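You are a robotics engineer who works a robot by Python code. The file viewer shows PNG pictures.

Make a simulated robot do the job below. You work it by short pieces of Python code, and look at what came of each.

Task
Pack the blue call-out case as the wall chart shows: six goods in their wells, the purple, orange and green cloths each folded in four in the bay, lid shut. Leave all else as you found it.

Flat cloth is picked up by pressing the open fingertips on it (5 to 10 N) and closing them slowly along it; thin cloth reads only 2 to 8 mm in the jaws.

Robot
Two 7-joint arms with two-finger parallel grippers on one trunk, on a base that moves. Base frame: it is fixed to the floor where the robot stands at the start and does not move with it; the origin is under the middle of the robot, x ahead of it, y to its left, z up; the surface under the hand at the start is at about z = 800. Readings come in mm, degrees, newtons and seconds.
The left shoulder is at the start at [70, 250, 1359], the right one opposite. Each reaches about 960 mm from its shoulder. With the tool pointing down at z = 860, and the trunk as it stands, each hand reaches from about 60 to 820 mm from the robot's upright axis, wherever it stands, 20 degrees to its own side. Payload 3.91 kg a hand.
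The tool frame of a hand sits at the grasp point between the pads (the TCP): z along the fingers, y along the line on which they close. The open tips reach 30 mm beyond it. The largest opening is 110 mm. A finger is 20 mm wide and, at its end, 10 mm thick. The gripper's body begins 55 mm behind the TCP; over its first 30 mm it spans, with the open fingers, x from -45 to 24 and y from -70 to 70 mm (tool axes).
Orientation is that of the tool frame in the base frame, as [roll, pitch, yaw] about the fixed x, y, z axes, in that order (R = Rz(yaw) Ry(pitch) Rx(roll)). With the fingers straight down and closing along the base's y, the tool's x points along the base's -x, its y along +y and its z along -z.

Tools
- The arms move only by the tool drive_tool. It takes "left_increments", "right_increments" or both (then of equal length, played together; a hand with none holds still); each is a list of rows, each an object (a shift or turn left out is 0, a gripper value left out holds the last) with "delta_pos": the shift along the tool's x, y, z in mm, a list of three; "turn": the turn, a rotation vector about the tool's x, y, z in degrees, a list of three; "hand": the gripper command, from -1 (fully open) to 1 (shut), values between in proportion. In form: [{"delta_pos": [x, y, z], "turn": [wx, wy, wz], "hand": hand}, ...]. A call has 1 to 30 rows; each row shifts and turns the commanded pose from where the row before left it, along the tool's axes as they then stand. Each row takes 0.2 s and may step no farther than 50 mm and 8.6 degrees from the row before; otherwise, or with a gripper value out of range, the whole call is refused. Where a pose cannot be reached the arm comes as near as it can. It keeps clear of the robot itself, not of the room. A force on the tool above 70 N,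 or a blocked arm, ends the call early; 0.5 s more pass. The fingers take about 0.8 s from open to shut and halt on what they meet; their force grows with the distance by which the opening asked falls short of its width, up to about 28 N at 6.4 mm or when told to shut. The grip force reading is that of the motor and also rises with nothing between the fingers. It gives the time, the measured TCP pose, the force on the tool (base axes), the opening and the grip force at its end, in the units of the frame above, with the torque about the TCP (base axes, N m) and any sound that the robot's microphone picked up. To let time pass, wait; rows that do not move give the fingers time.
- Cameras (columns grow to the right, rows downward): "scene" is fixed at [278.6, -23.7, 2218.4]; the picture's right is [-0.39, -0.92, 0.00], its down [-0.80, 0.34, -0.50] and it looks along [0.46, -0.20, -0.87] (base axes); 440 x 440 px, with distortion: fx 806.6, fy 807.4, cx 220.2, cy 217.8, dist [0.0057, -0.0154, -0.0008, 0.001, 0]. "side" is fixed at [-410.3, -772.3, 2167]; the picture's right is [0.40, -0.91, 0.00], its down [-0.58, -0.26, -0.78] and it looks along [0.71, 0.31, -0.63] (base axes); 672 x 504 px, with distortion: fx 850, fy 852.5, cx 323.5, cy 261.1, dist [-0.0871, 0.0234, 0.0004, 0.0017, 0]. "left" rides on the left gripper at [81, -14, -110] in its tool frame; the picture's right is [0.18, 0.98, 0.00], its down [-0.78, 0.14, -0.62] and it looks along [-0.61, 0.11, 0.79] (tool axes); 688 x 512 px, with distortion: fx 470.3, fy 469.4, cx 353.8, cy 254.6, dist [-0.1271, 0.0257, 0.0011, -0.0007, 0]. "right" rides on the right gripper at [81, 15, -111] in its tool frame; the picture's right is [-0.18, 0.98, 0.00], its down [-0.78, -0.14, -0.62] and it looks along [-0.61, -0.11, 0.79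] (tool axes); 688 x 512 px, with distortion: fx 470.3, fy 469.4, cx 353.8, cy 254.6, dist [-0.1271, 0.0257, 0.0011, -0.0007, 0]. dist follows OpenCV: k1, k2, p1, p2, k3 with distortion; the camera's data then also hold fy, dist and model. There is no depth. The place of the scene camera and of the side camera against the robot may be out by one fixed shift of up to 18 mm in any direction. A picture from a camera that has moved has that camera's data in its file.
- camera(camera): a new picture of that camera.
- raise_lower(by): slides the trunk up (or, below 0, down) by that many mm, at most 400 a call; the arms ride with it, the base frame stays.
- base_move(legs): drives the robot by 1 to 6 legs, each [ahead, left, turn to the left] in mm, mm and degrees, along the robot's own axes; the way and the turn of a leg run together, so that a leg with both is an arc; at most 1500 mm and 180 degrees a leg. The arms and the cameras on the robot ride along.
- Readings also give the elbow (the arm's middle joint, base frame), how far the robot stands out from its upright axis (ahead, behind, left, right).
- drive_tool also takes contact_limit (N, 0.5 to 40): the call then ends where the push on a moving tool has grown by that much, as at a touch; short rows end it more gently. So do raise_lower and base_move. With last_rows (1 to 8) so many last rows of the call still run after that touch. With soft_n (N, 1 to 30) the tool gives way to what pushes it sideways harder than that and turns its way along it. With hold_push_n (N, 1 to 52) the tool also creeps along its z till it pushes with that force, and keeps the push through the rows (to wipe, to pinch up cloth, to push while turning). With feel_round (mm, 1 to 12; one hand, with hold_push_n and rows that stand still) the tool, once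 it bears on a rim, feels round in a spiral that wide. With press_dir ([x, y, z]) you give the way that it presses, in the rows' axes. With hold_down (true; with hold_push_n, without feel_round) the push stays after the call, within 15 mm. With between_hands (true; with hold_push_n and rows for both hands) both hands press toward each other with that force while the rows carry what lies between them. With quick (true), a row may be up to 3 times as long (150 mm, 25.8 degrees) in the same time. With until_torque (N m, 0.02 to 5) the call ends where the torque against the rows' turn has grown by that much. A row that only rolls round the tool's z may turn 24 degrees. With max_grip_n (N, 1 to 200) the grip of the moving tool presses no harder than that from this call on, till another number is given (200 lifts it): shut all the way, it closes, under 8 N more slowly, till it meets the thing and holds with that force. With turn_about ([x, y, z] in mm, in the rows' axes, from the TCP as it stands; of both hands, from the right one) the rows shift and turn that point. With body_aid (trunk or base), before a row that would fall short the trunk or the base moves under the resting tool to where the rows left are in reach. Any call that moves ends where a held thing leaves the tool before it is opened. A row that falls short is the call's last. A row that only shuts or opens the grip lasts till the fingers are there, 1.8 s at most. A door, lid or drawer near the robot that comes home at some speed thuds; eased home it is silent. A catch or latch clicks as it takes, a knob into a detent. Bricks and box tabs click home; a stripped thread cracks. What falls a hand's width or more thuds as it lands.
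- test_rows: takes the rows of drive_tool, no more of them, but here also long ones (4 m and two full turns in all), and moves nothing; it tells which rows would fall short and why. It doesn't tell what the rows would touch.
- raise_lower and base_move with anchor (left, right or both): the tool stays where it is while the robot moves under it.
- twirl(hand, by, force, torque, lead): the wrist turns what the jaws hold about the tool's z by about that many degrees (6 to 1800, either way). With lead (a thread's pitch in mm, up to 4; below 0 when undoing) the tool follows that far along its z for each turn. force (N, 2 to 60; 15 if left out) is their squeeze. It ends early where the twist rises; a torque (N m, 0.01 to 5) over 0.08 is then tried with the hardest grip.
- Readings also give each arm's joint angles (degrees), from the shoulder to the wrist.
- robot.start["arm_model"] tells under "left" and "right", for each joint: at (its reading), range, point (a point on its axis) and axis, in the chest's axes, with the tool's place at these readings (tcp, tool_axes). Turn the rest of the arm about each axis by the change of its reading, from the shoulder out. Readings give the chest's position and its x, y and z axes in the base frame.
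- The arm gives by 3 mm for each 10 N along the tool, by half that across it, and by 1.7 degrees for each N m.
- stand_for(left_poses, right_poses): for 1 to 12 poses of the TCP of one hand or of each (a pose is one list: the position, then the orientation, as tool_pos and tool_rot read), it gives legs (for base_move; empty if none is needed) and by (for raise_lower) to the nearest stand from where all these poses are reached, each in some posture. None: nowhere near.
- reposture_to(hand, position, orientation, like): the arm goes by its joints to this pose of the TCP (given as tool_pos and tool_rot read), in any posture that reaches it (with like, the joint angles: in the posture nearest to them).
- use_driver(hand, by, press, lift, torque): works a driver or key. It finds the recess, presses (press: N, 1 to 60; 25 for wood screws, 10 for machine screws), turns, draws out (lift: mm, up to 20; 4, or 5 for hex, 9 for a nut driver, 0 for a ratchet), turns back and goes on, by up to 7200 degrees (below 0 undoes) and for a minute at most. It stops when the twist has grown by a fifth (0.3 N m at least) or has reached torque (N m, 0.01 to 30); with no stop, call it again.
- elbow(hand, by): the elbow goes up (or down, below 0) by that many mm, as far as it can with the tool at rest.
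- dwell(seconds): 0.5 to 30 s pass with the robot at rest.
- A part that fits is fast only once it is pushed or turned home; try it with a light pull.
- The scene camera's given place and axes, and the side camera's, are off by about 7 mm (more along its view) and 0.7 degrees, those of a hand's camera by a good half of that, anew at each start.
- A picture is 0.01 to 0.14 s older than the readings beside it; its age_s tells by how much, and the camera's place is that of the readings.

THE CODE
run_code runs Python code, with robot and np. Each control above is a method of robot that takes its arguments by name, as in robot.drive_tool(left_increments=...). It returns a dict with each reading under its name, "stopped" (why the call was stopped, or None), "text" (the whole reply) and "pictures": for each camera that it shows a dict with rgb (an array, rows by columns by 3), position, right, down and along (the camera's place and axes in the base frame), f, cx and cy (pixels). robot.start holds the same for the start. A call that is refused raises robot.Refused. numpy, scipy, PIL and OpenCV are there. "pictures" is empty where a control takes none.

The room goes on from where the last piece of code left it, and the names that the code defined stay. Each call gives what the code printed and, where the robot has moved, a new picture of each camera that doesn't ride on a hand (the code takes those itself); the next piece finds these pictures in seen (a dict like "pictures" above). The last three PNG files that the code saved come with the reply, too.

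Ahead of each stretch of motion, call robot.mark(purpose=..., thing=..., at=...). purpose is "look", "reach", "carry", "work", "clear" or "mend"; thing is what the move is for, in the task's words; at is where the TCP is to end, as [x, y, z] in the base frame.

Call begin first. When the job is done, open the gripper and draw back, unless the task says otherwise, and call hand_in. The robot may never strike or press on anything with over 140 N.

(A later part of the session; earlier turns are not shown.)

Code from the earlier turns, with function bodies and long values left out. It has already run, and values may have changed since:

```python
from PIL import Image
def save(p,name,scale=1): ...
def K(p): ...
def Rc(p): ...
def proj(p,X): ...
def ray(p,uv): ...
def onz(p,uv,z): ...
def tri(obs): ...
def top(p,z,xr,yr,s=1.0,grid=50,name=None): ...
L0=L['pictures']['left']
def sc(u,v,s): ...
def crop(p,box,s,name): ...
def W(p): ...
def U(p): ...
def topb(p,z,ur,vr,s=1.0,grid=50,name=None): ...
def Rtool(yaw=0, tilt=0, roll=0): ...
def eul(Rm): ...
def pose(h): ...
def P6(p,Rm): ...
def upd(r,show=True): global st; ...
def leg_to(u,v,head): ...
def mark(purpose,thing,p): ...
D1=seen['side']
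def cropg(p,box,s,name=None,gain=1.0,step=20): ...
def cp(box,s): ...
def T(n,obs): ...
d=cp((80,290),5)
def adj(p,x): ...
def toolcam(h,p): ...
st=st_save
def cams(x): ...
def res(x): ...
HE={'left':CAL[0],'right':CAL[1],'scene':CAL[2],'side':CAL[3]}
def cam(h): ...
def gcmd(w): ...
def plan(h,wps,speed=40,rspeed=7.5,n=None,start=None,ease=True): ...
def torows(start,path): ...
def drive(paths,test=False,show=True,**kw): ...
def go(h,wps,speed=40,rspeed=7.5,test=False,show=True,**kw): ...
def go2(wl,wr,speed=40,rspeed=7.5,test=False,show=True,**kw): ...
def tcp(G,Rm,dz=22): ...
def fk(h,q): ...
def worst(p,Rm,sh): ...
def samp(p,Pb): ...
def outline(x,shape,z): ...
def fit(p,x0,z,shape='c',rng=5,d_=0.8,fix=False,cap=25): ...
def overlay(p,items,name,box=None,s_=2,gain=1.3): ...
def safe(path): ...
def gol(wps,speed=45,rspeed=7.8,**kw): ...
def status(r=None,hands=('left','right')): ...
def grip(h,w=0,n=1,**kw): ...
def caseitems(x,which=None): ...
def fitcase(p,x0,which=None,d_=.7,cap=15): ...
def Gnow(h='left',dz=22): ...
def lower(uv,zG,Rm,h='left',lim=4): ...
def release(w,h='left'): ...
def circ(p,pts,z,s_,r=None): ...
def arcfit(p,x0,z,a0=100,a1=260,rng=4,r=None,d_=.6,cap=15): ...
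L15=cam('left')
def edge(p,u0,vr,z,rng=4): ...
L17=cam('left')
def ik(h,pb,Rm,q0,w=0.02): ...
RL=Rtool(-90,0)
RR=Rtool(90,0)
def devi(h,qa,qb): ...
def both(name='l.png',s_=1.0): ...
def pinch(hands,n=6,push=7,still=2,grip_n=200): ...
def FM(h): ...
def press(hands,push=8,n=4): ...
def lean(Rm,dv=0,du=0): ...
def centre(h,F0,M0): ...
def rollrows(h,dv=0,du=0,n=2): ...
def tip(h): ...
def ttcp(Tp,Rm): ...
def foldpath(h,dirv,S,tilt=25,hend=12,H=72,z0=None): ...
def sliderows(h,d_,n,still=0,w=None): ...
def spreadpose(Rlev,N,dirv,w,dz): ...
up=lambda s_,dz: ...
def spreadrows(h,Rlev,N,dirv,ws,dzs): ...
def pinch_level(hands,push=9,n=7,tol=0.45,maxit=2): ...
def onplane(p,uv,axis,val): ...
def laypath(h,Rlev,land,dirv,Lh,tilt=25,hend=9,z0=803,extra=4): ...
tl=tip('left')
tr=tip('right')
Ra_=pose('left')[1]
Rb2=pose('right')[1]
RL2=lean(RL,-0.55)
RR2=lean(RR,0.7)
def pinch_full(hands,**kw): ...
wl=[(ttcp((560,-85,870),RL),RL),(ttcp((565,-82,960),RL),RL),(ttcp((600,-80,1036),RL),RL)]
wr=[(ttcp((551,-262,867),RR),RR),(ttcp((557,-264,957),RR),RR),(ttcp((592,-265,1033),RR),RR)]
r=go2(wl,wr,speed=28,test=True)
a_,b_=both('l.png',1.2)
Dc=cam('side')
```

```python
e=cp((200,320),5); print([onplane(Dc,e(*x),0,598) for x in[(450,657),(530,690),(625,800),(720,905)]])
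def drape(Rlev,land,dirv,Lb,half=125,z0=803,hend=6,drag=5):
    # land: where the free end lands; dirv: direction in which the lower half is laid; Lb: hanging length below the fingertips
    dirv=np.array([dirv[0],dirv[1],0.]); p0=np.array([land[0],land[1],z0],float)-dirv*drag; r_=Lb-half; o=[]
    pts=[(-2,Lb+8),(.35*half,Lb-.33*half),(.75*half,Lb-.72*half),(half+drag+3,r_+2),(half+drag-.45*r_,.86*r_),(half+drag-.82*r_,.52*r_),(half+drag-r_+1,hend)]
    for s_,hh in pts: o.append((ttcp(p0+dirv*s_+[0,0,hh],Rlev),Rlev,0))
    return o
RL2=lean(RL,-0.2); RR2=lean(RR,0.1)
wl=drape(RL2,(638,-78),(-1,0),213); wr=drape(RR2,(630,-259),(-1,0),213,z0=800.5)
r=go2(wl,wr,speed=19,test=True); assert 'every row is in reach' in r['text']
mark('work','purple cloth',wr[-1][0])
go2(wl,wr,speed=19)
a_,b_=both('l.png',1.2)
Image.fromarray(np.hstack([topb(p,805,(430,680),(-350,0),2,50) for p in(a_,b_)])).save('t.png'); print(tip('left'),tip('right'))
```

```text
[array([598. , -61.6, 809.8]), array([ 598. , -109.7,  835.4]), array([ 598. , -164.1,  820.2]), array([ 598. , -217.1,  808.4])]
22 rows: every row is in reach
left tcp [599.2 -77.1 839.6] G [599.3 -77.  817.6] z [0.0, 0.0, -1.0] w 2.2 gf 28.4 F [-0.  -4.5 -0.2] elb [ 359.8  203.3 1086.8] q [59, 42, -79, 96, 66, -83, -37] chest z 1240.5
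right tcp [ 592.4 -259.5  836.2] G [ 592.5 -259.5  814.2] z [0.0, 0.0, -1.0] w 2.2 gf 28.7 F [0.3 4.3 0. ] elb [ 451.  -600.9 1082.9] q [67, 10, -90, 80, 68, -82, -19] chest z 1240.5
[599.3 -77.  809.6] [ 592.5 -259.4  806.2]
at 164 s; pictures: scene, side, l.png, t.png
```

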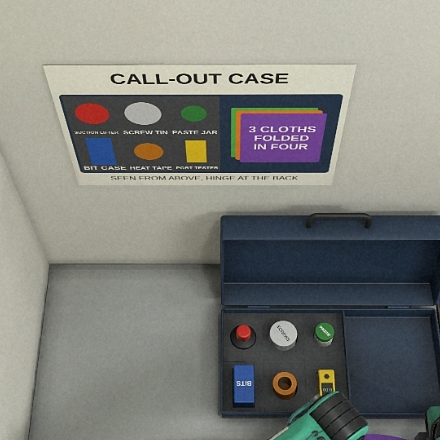

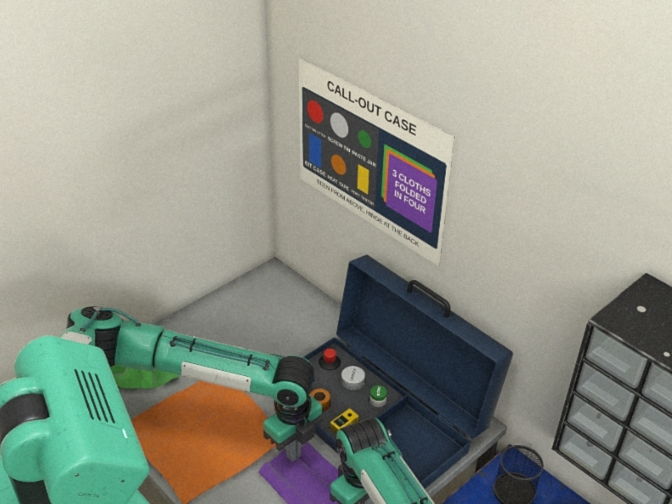

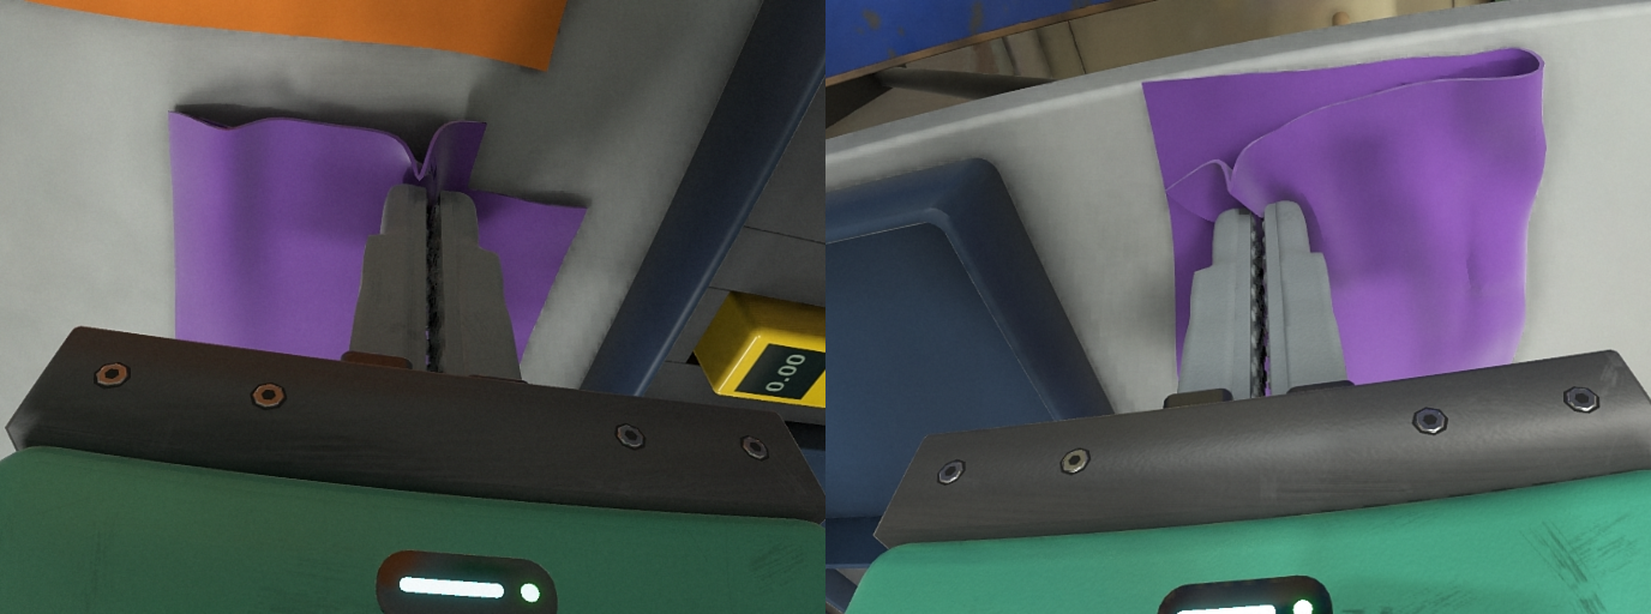

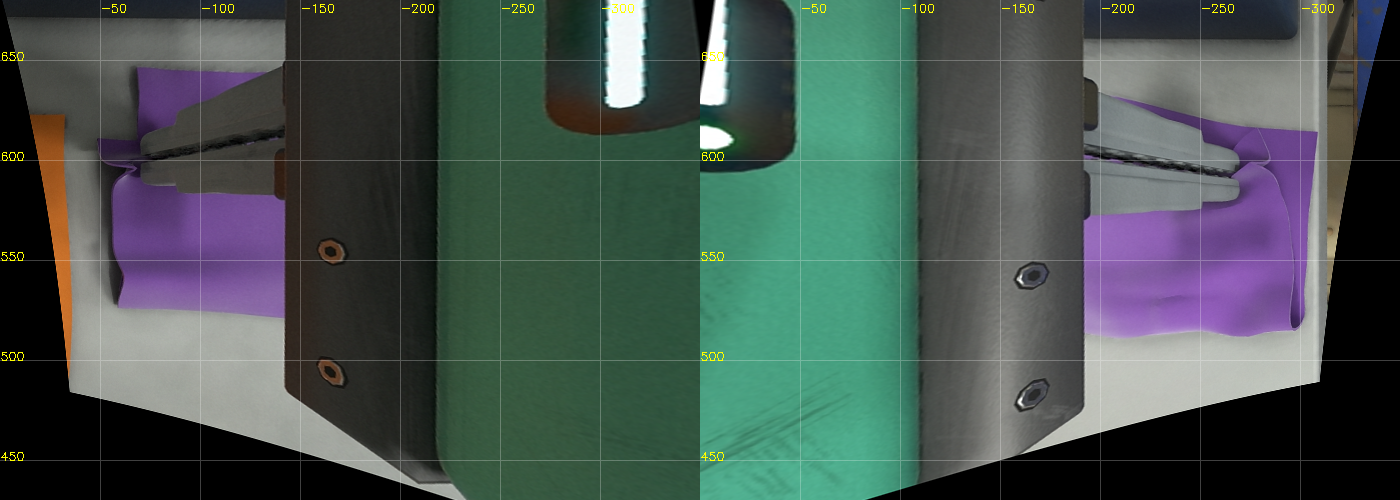

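```python
go2([(ttcp((606,-92,810),RL2),RL2),(ttcp((606,-92,806),RL2),RL2)],[(ttcp((585,-271,807),RR2),RR2),(ttcp((585,-271,803),RR2),RR2)],speed=7,show=False)
def unpinch(hands,w,dirs,push=4,n=5):
    upd(robot.drive_tool(**{h+'_increments':sliderows(h,np.r_[dirs[h],0]*w/2,n,2,w) for h in hands},hold_push_n=push))
unpinch(['left','right'],28,{'left':np.array([1,0]),'right':np.array([1,0])})
mark('clear','purple cloth',tip('right')+[0,0,80])
go2([(ttcp(tip('left')+[0,0,50],RL),RL,30)],[(ttcp(tip('right')+[0,0,50],RR),RR,30)],speed=20)
a_,b_=both('l.png',1.2)
Image.fromarray(np.hstack([topb(p,805,(430,680),(-350,0),2,50) for p in(a_,b_)])).save('t.png')
```

```text
left tcp [619.4 -90.5 835.2] G [619.5 -90.5 813.2] z [0.0, 0.0, -1.0] w 27.8 gf 0.1 F [-0.7 -0.6  3.4] elb [ 375.4  184.9 1086.1] q [61, 39, -79, 91, 67, -82, -38] chest z 1239.8
right tcp [ 599.6 -272.3  831.3] G [ 599.6 -272.5  809.3] z [-0.0, -0.01, -1.0] w 28.2 gf 0.0 F [-0.4  0.6  2.8] elb [ 449.9 -607.7 1082. ] q [66, 11, -89, 79, 68, -82, -20] chest z 1239.8
left tcp [620.  -91.1 883.5] G [620.  -91.1 861.5] z [0.0, -0.0, -1.0] w 31.0 gf 0.1 F [ 0.6 -0.7 -0.4] elb [ 378.7  192.8 1104. ] q [64, 40, -77, 95, 70, -87, -37] chest z 1239.8
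right tcp [ 599.9 -272.5  880.9] G [ 599.8 -272.4  858.9] z [-0.0, 0.01, -1.0] w 28.5 gf 0.0 F [0.4 0.3 0.1] elb [ 457.  -616.9 1101.8] q [69, 12, -86, 83, 70, -86, -19] chest z 1239.8
at 169 s; pictures: scene, side, l.png, t.png
```

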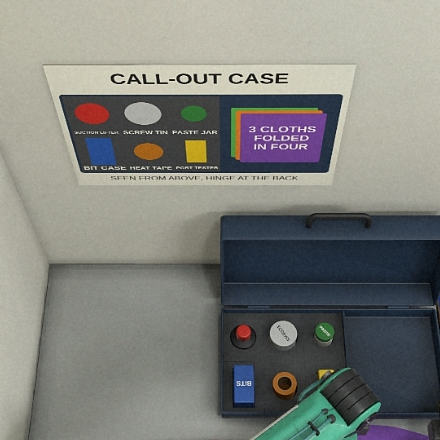

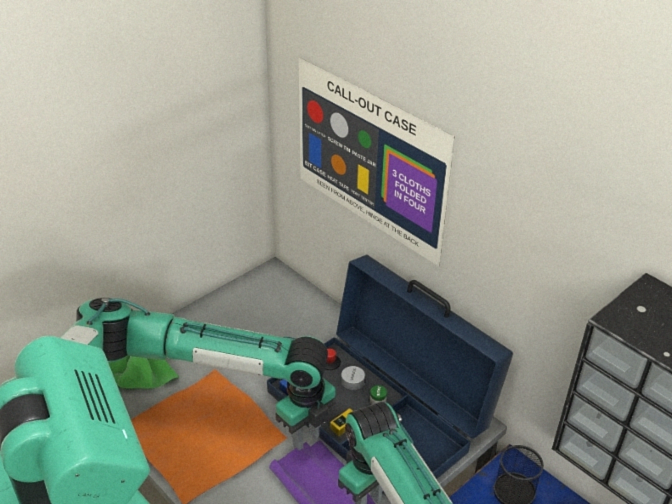

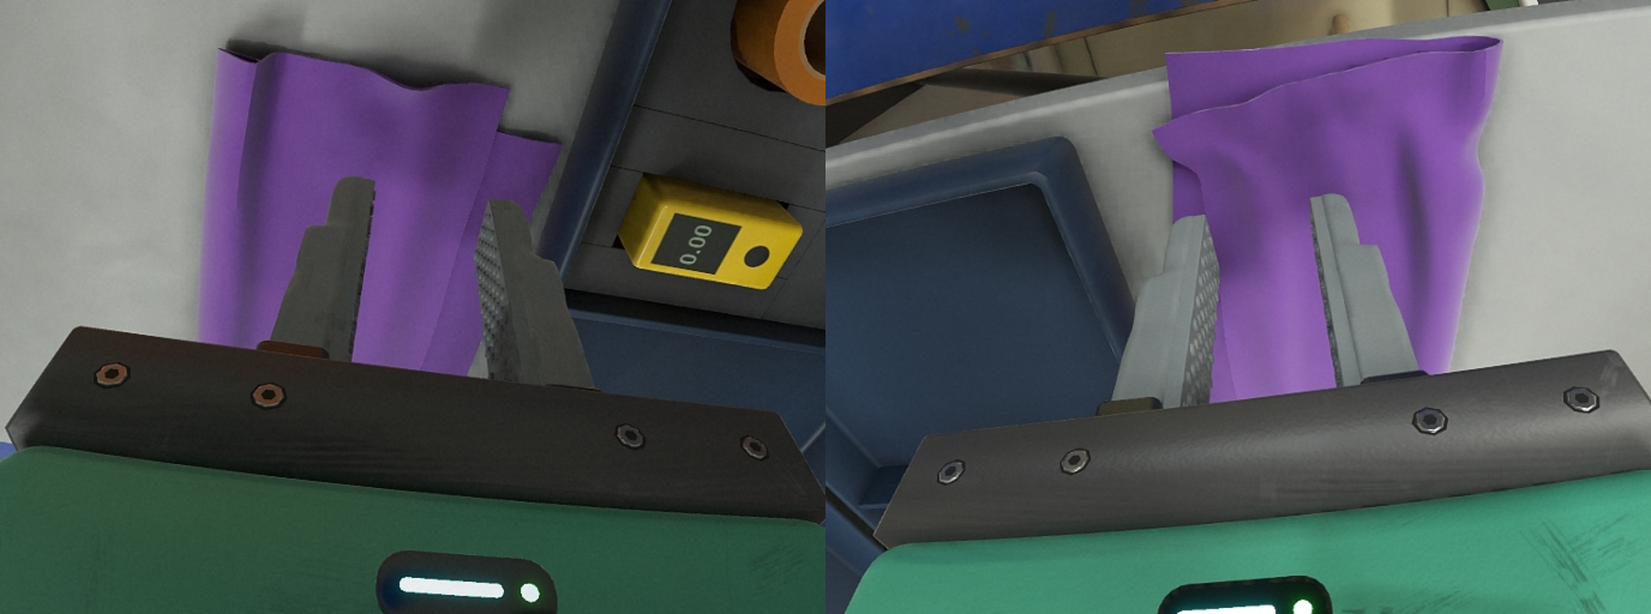

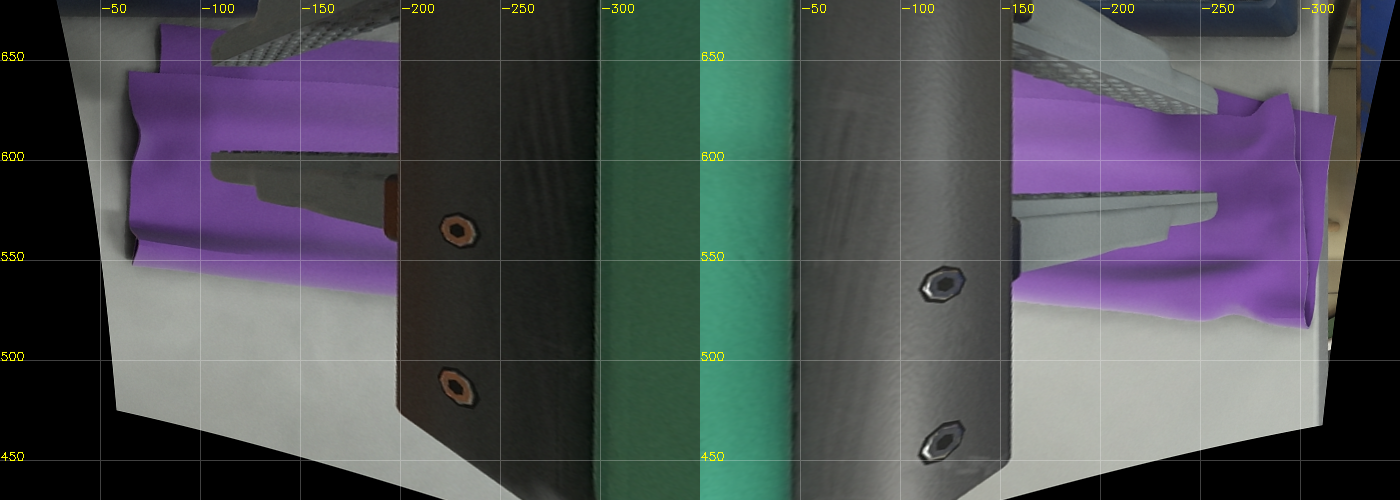

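```python
wl=[(ttcp((560,50,880),RL),RL,30),(ttcp((505,192,862),RL),RL,30)]
wr=[(ttcp((548,-135,878),RR),RR,30),(ttcp((494,4,860),RR),RR,30)]
r=go2(wl,wr,speed=42,test=True); assert 'every row is in reach' in r['text'] and safe(plan('left',wl))
mark('reach','orange cloth',wr[-1][0])
go2(wl,wr,speed=42)
a_,b_=both('l.png',1.2)
Image.fromarray(np.hstack([topb(p,803,(340,680),(-80,290),2,50) for p in(a_,b_)])).save('t.png')
```

```text
10 rows: right hand would fall short: row 9, 10 (row 9: the arm would meet the robot's body; short by 11.0 mm and 0.0 degrees; no clear posture reaches the last pose from here; it does with the base 71.0 mm ahead and 71.0 to the left; it does with the tool turned by [6.0, -14.0, 0.0] degrees about the base axes; with body_aid the robot looks for a place from which the rows are in reach)
Traceback (most recent call last):
  File "code72", line 4, in <module>
    r=go2(wl,wr,speed=42,test=True); assert 'every row is in reach' in r['text'] and safe(plan('left',wl))
                                            ^^^^^^^^^^^^^^^^^^^^^^^^^^^^^^^^^^^^^^^^^^^^^^^^^^^^^^^^^^^^^^
AssertionError
at 169 s; pictures: scene, side
```

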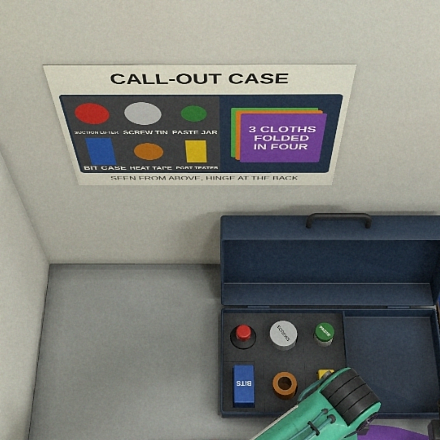

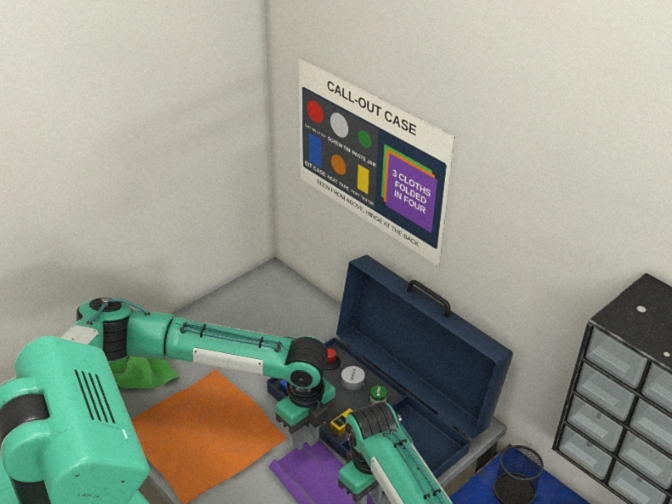

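```python
def shoulder(h='left'):
    Ca=np.array(st['chest axes']).T; return U(np.array(st['chest position'])+Ca@np.array([65.4,252 if h=='left' else -248,0]))
def safe(path,lim=362):
    sh=shoulder(); ws=[worst(U(p),Rm,sh) for p,Rm,w in path]
    print('max reach',max(w[0] for w in ws),'worst elbow v',max(w[1] for w in ws))
    return max(w[1] for w in ws)<lim
mark('reach','orange cloth',(494,4,890))
upd(robot.base_move(legs=[leg_to(20,-280,-9.2)])); print(shoulder(),shoulder('right'))
wl=[(ttcp((505,192,862),RL),RL,30)]
wr=[(ttcp((494,4,860),RR),RR,30)]
r=go2(wl,wr,speed=40,test=True); assert 'every row is in reach' in r['text'] and safe(plan('left',wl))
go2(wl,wr,speed=40)
a_,b_=both('l.png',1.2)
Image.fromarray(np.hstack([topb(p,803,(340,680),(-80,290),2,50) for p in(a_,b_)])).save('t.png')
```

```text
left tcp [548.   75.6 883.3] G [548.   75.6 861.3] z [0.0, -0.0, -1.0] w 31.0 gf 0.1 F [ 0.2 -0.2 -0.4] elb [ 242.3  287.  1104.2] q [64, 40, -77, 95, 70, -87, -37] chest z 1239.9
right tcp [ 575.3 -105.1  880.9] G [ 575.3 -105.   858.9] z [-0.0, 0.0, -1.0] w 28.5 gf 0.0 F [0.4 0.3 0. ] elb [ 524.9 -475.7 1102. ] q [69, 12, -86, 83, 70, -86, -19] chest z 1239.9
[  25.5  -16.9 1239.3] [ 150.3 -501.1 1240. ]
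6 rows: every row is in reach
max reach 553 worst elbow v 347
left tcp [504.8 191.5 892.4] G [504.8 191.6 870.4] z [0.0, 0.0, -1.0] w 31.0 gf 0.1 F [ 0.4 -0.4 -0.2] elb [ 165.2  338.3 1132. ] q [63, 54, -76, 97, 73, -84, -63] chest z 1240.7
right tcp [494.3   3.7 890.2] G [494.3   3.7 868.2] z [-0.0, -0.0, -1.0] w 28.5 gf 0.1 F [0.3 0.2 0. ] elb [ 496.5 -369.  1093.2] q [68, -4, -86, 76, 67, -90, 4] chest z 1240.7
at 172 s; pictures: scene, side, l.png, t.png
```

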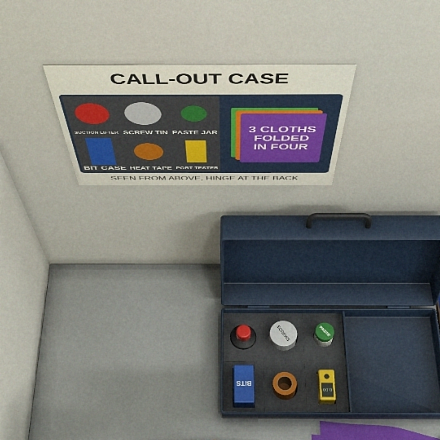

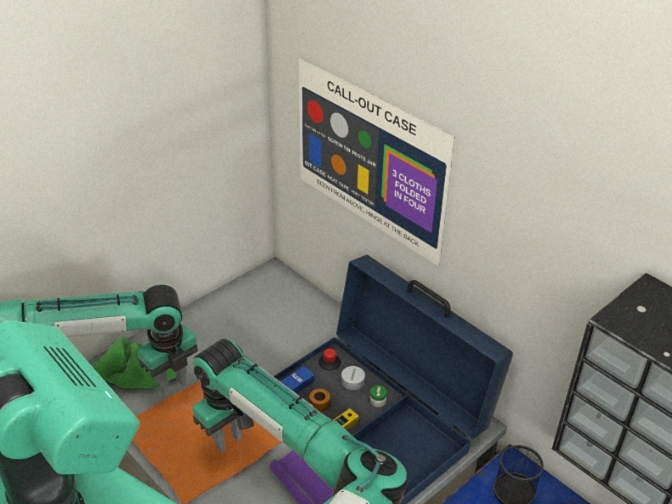

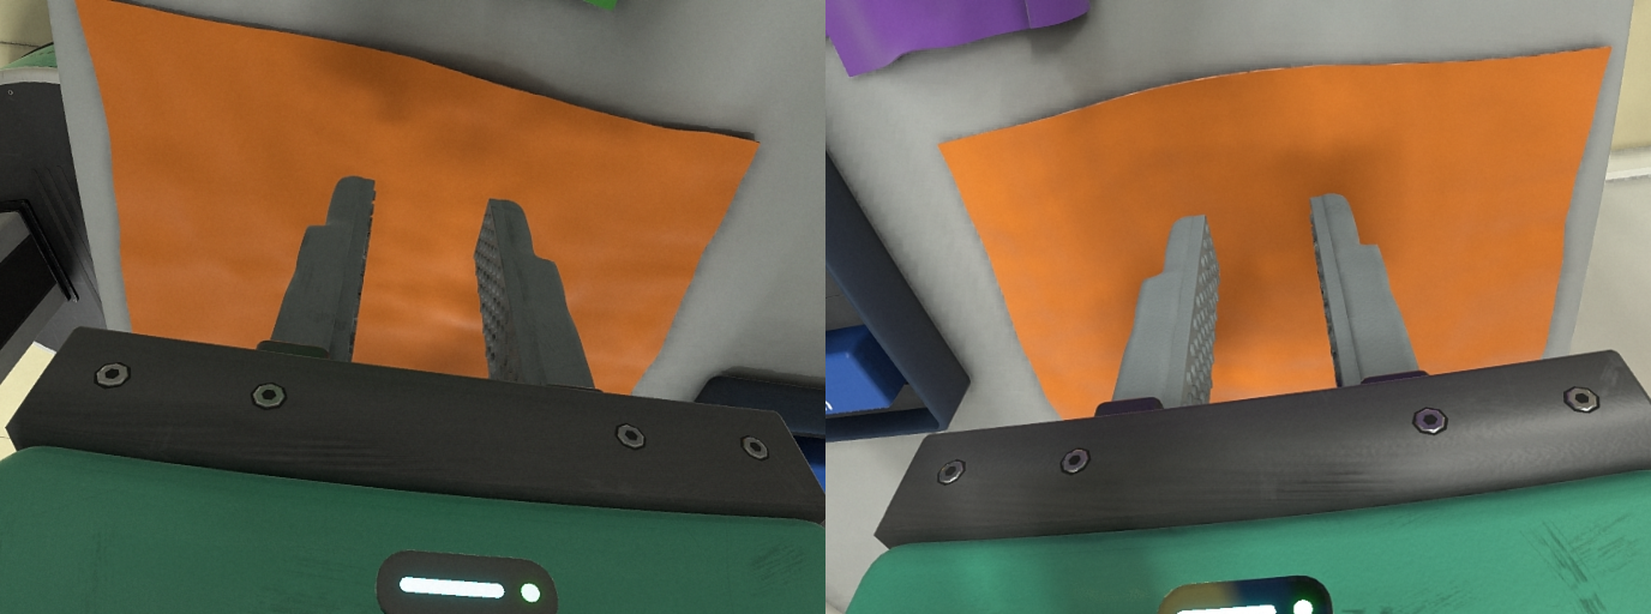

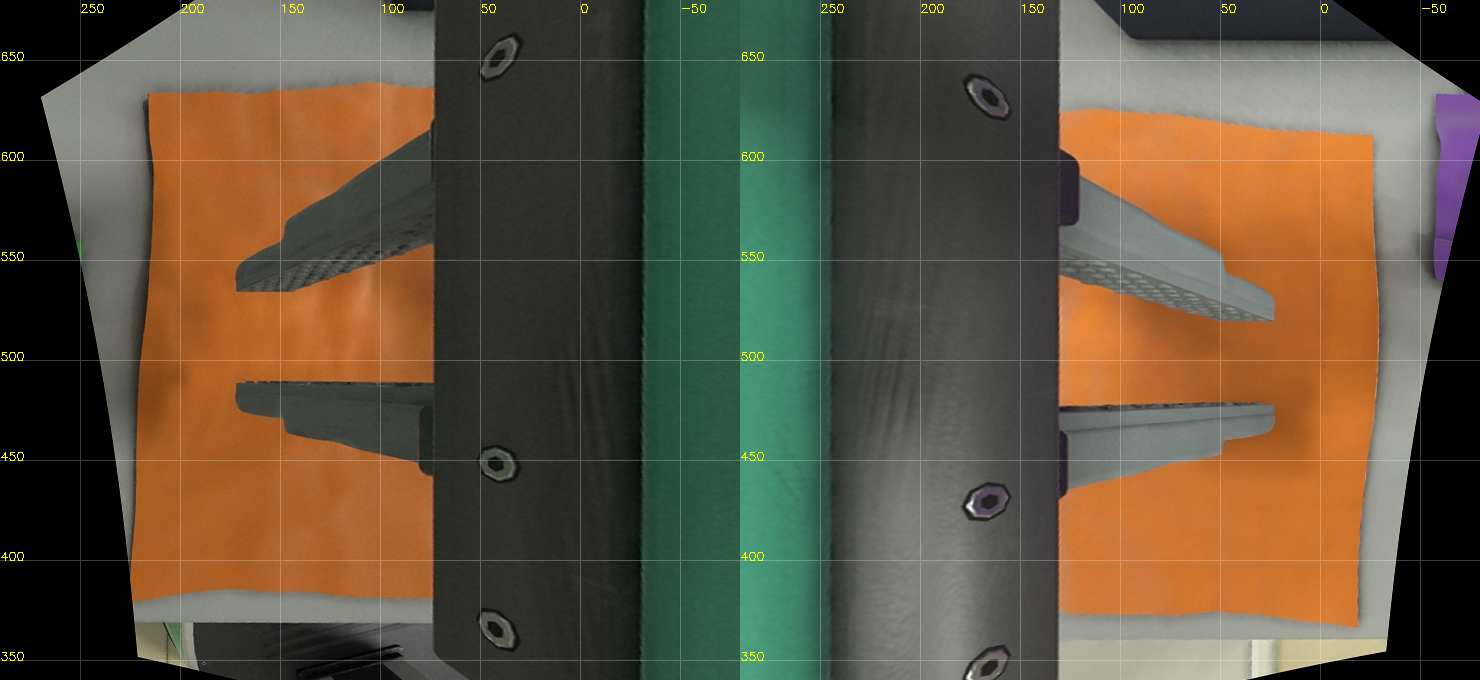

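```python
RL2=lean(RL,-0.2); RR2=lean(RR,0.2)
go2([(ttcp((508.5,192,806),RL2),RL2,30)],[(ttcp((491.5,-2,803.5),RR2),RR2,30)],speed=20,show=False)
mark('work','orange cloth',(491.5,-2,831))
pinch_full(['left','right'],push=8)
a_,b_=both('l.png',1.2)
Image.fromarray(np.hstack([topb(p,803,(340,680),(-80,290),2,50) for p in(a_,b_)])).save('t.png')
```

```text
left tcp [508.5 191.9 833.6] G [508.7 191.9 811.6] z [0.01, 0.0, -1.0] w 28.2 gf 0.7 F [0.1 0.  9.1] elb [ 172.7  328.5 1110.1] q [60, 52, -79, 92, 70, -77, -64] chest z 1240.2
right tcp [491.5  -1.8 830.7] G [491.4  -1.7 808.7] z [-0.0, 0.01, -1.0] w 28.5 gf 0.1 F [-0.5 -1.  11.5] elb [ 483.8 -372.5 1062.1] q [63, -4, -89, 73, 64, -85, 2] chest z 1240.2
left load centre along y -0.0 of 18.0 fz 9.5
right load centre along y 8.6 of 18.0 fz 11.3
left tcp [509.1 191.3 833.7] G [509.2 191.3 811.7] z [0.0, -0.0, -1.0] w 2.2 gf 28.3 F [ 0.6 -0.7  6.2] elb [ 172.7  328.5 1110.1] q [60, 52, -78, 92, 71, -78, -64] chest z 1239.9
right tcp [491.4  -1.7 830.7] G [491.3  -1.6 808.7] z [-0.01, 0.01, -1.0] w 2.2 gf 27.9 F [-0.8  1.1  9. ] elb [ 484.3 -373.5 1062. ] q [63, -3, -88, 73, 64, -85, 2] chest z 1239.9
at 178 s; pictures: scene, side, l.png, t.png
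```

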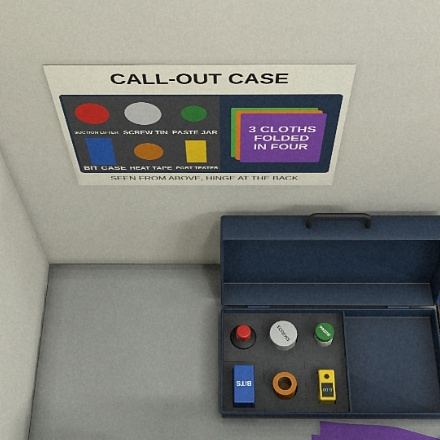

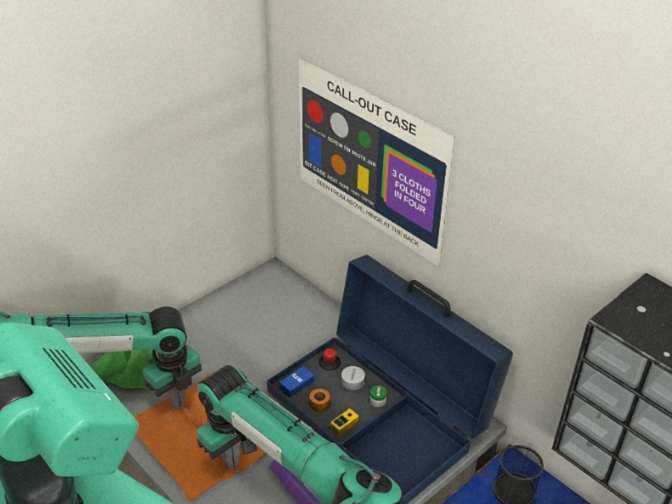

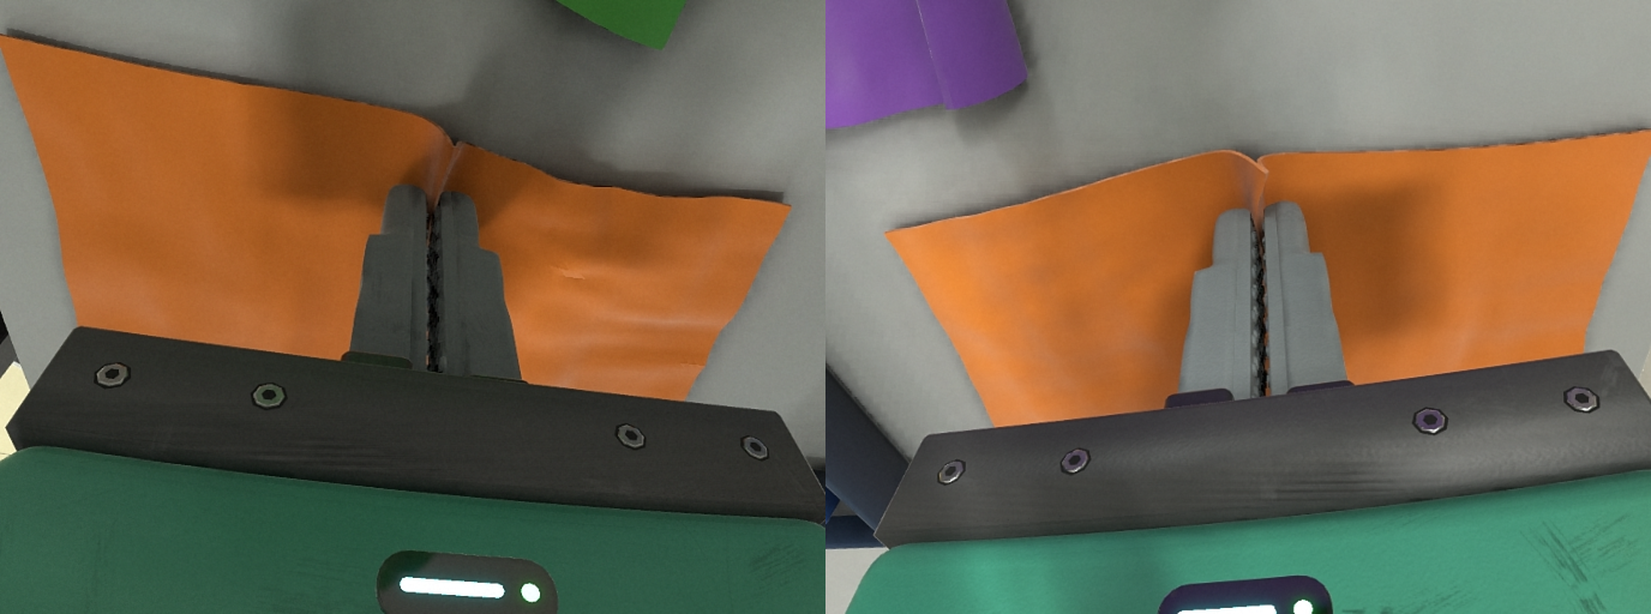

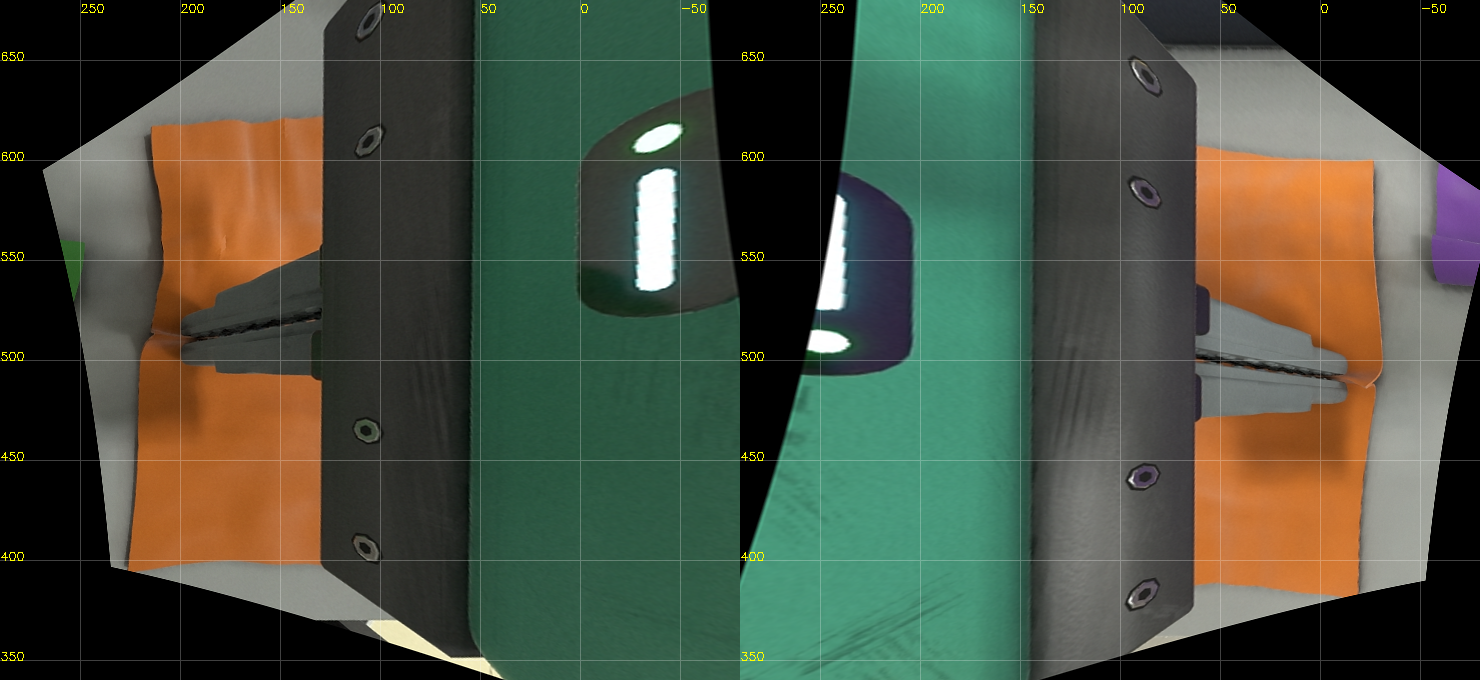

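```python
wl=[(ttcp((508,191,850),RL),RL),(ttcp((503,185,935),RL),RL),(ttcp((440,60,955),RL),RL),(ttcp((388,-68,935),RL),RL)]
wr=[(ttcp((492,-1,847),RR),RR),(ttcp((492,-7,932),RR),RR),(ttcp((431,-132,952),RR),RR),(ttcp((380,-260,932),RR),RR)]
r=go2(wl,wr,speed=28,test=True); assert 'every row is in reach' in r['text'] and safe(plan('left',wl))
print(ik('right',wr[-1][0],RR,np.array(st['right_joint angles'])))
mark('carry','orange cloth',wr[-1][0])
go2(wl,wr,speed=28)
a_,b_=both('l.png',1.2)
```

```text
17 rows: every row is in reach
max reach 564 worst elbow v 352
(array([ 66.9,  31.1, -84.3, 132.8,  71. , -98.2,  23.7]), array([ 510.5, -603.7, 1105.5]), np.float64(0.006712819464609248))
left tcp [387.7 -67.9 961.3] G [387.6 -68.  939.3] z [-0.0, -0.01, -1.0] w 2.2 gf 28.1 F [ 0.6 -0.2 -0.4] elb [ 257.7  276.9 1107. ] q [65, 38, -79, 128, 72, -98, -17] chest z 1240.8
right tcp [ 380.3 -259.8  958.6] G [ 380.3 -259.8  936.6] z [-0.0, -0.0, -1.0] w 2.2 gf 28.2 F [0.4 0.3 0.1] elb [ 516.  -602.6 1108.9] q [68, 30, -86, 133, 71, -97, 25] chest z 1240.8
at 183 s; pictures: scene, side, l.png
```

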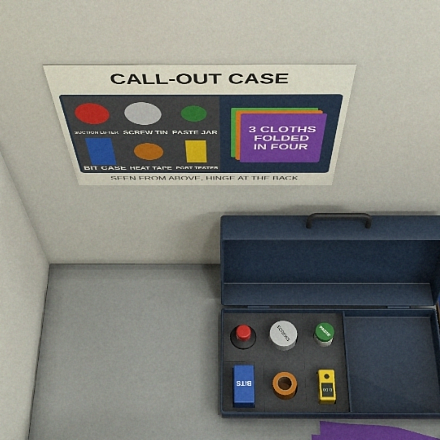

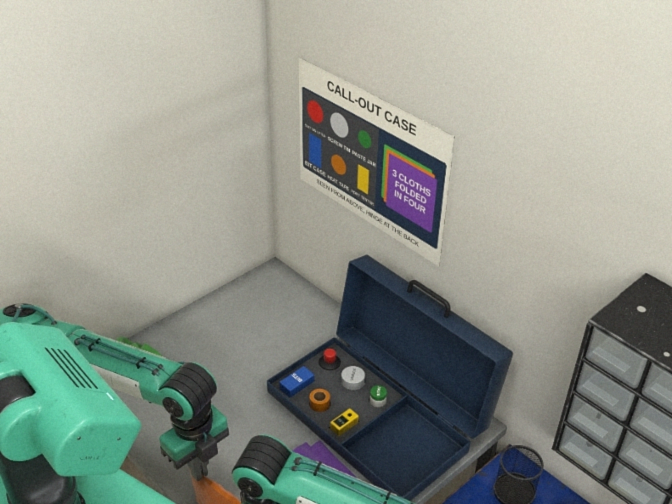

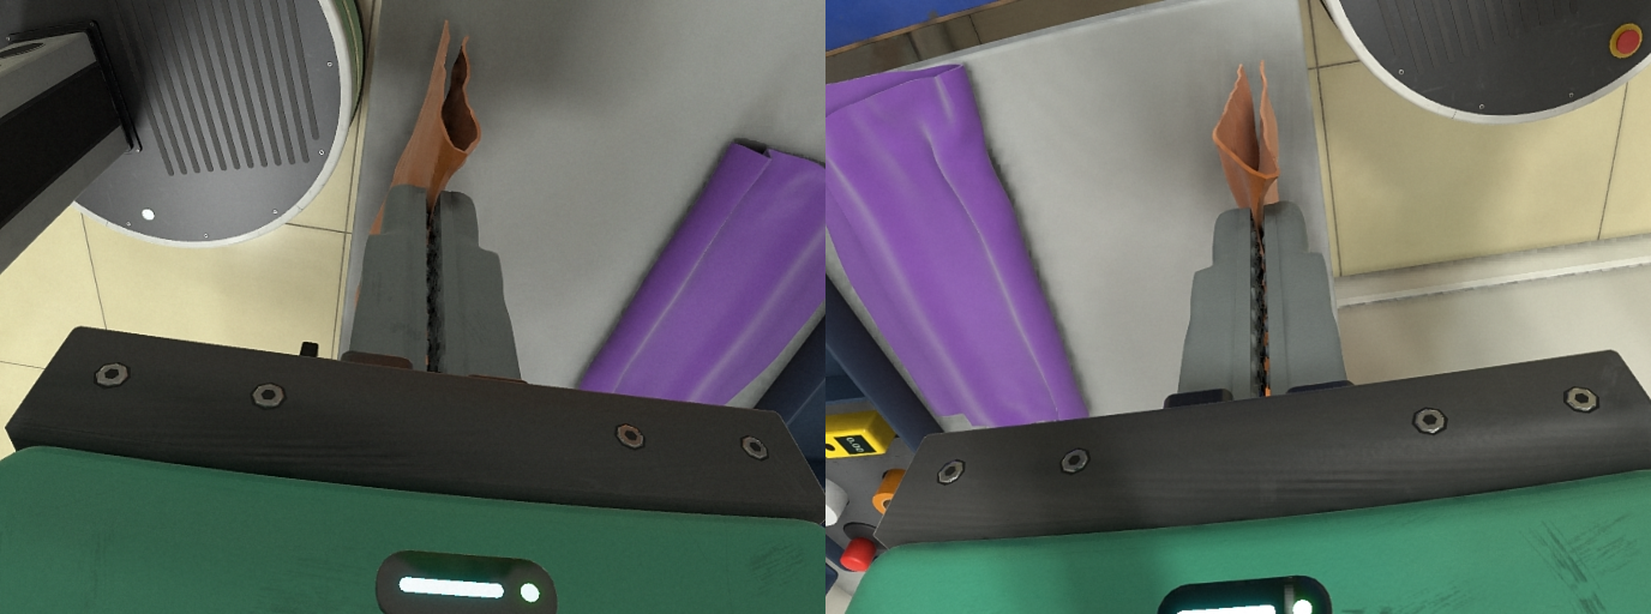

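```python
wl=laypath('left',RL,(388,-68),(1,0),113,extra=5); wr=laypath('right',RR,(380,-260),(1,0),113,z0=800.5,extra=5)
r=go2(wl,wr,speed=16,test=True); assert 'every row is in reach' in r['text']
mark('work','orange cloth',wr[-1][0])
go2(wl,wr,speed=16)
a_,b_=both('a.png',1.0)
tl=tip('left'); tr=tip('right'); Ra_=pose('left')[1]; Rb2=pose('right')[1]
mark('clear','orange cloth',tr+[0,0,100])
go2([(ttcp(tl+[2,0,3],Ra_),Ra_,18),(ttcp(tl+[6,0,24],Ra_),Ra_,28),(ttcp(tl+[0,5,85],lean(RL,8)),lean(RL,8),30)],
    [(ttcp(tr+[2,0,3],Rb2),Rb2,18),(ttcp(tr+[6,0,24],Rb2),Rb2,28),(ttcp(tr+[0,-5,85],lean(RR,8)),lean(RR,8),30)],speed=12)
a_,b_=both('l.png',1.2)
Image.fromarray(np.hstack([topb(p,804,(340,680),(-350,0),2,50) for p in(a_,b_)])).save('t.png')
```

```text
14 rows: every row is in reach
left tcp [509.8 -67.5 840.1] G [500.7 -67.5 820.1] z [-0.41, 0.0, -0.91] w 2.2 gf 28.2 F [-0.   0.3 -0.2] elb [ 320.6  186.2 1065. ] q [62, 21, -83, 83, 82, -100, -42] chest z 1240.5
right tcp [ 501.4 -260.6  838. ] G [ 492.2 -260.6  818. ] z [-0.42, 0.0, -0.91] w 2.2 gf 28.6 F [ 0.2 -0.7  3.1] elb [ 492.8 -619.2 1066. ] q [60, 32, -84, 97, 87, -88, -12] chest z 1240.5
left tcp [502.5 -62.6 927.1] G [499.3 -62.5 905.3] z [-0.15, 0.0, -0.99] w 28.2 gf 0.1 F [ 0.2 -0.2 -0.2] elb [ 303.9  232.4 1104.9] q [67, 29, -80, 102, 77, -98, -33] chest z 1240.7
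right tcp [ 493.8 -266.   924. ] G [ 490.6 -266.   902.2] z [-0.14, -0.0, -0.99] w 28.2 gf 0.0 F [ 0.1 -0.1  0. ] elb [ 507.  -636.9 1116.2] q [68, 36, -84, 114, 79, -91, 2] chest z 1240.7
at 189 s; pictures: scene, side, a.png, l.png, t.png
```

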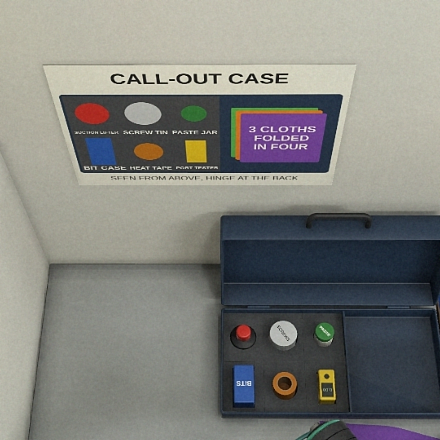

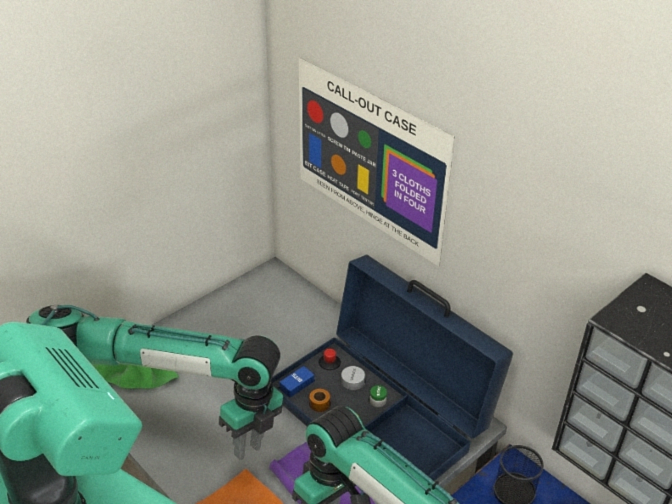

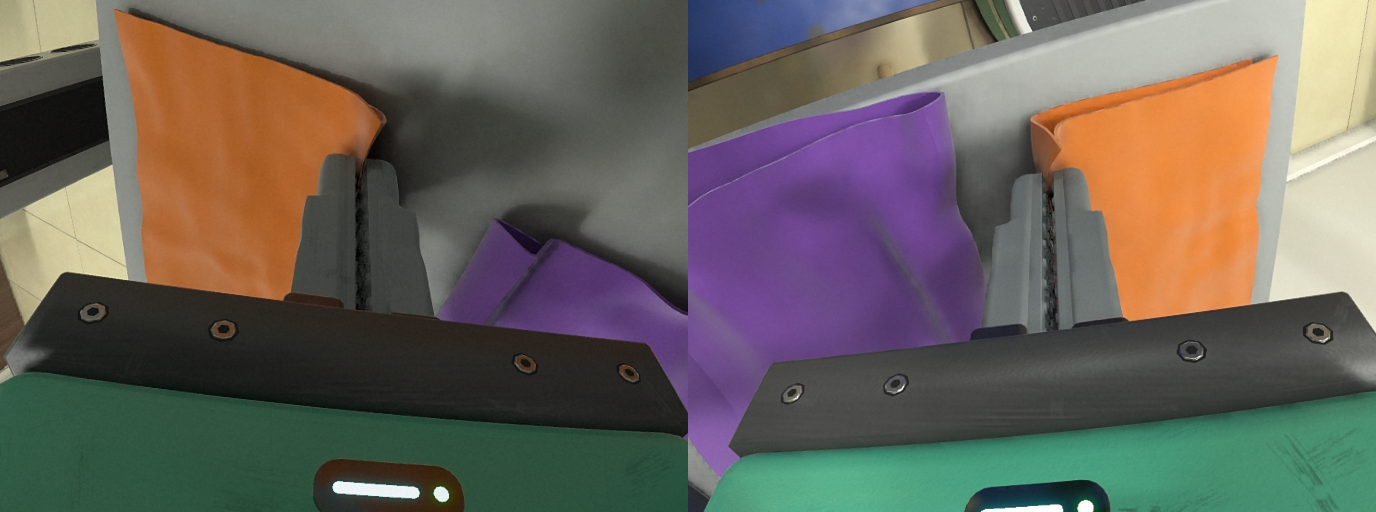

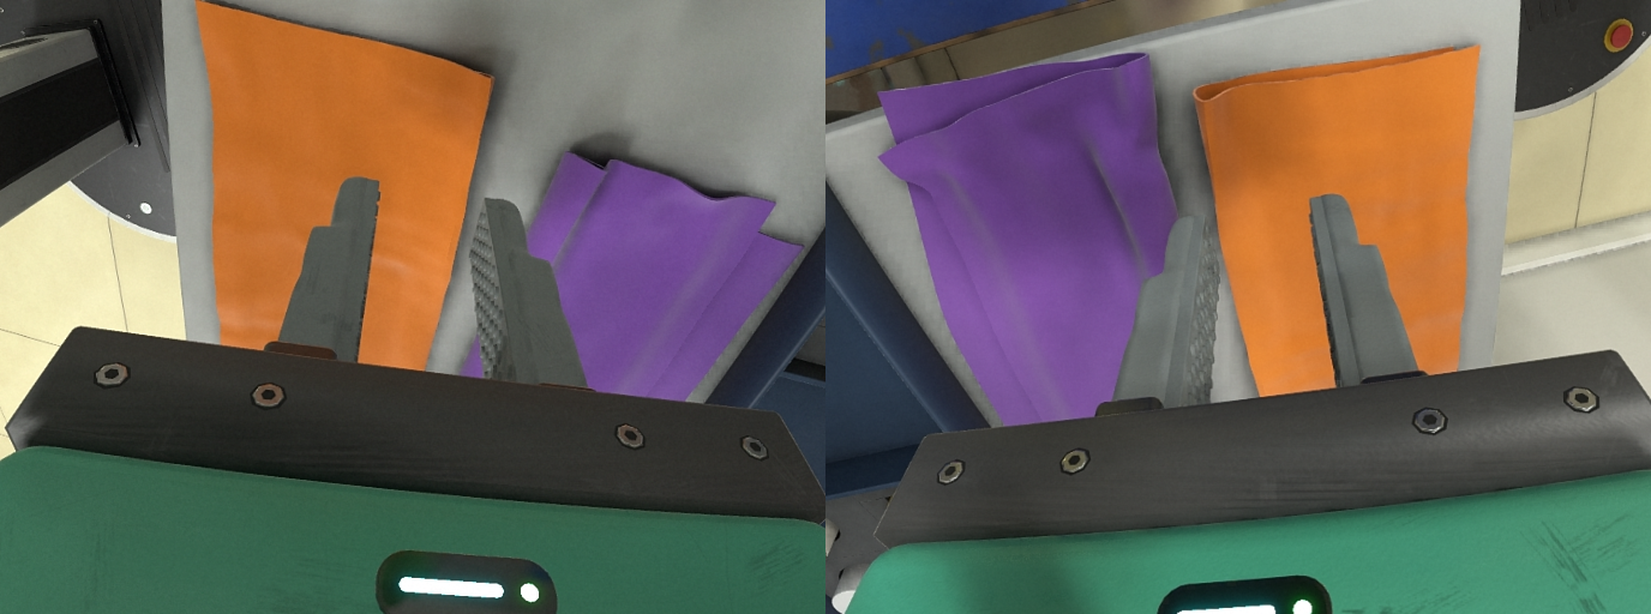

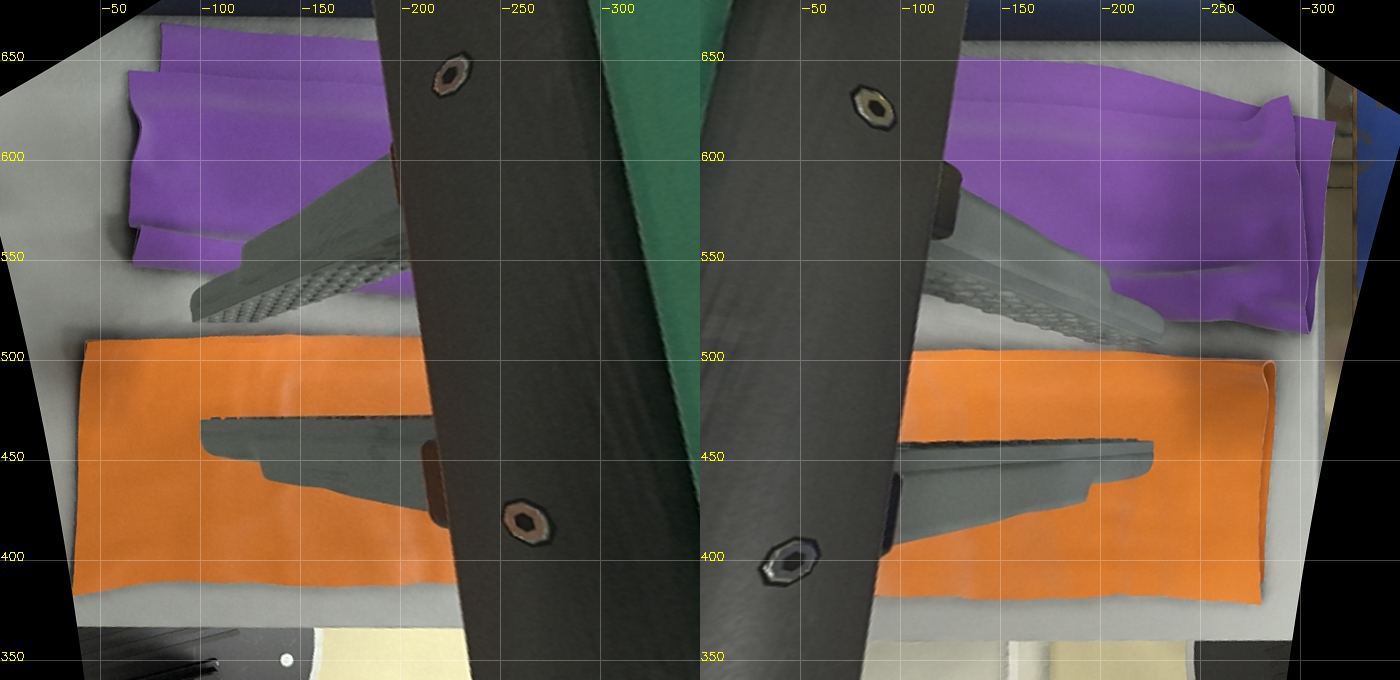

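```python
i1=cropg(L15,(470,90,688,350),3,None,1.2,50); i2=cropg(D1,(80,320,190,400),7,None,1.2,50); i3=cropg(L17,(280,130,640,340),2.2,None,1.2,50); i4=cropg(L0,(490,0,660,60),4.5,None,1.2,50)
im=np.zeros((1060,1470,3),np.uint8)
im[:i1.shape[0],:i1.shape[1]]=i1; im[:i2.shape[0],670:670+i2.shape[1]]=i2; im[580:580+i3.shape[0],670:670+i3.shape[1]]=i3; im[790:790+i4.shape[0],:660]=i4[:,:660]
Image.fromarray(im).save('a.png')
T('corner',[(L15,sc(1010,178,1.6)),(adj(D1,HE['side']),d(494,432))])
```

```text
corner [552.4 253.3 806. ] [1.4, 1.4]
at 189 s; pictures: a.png
```

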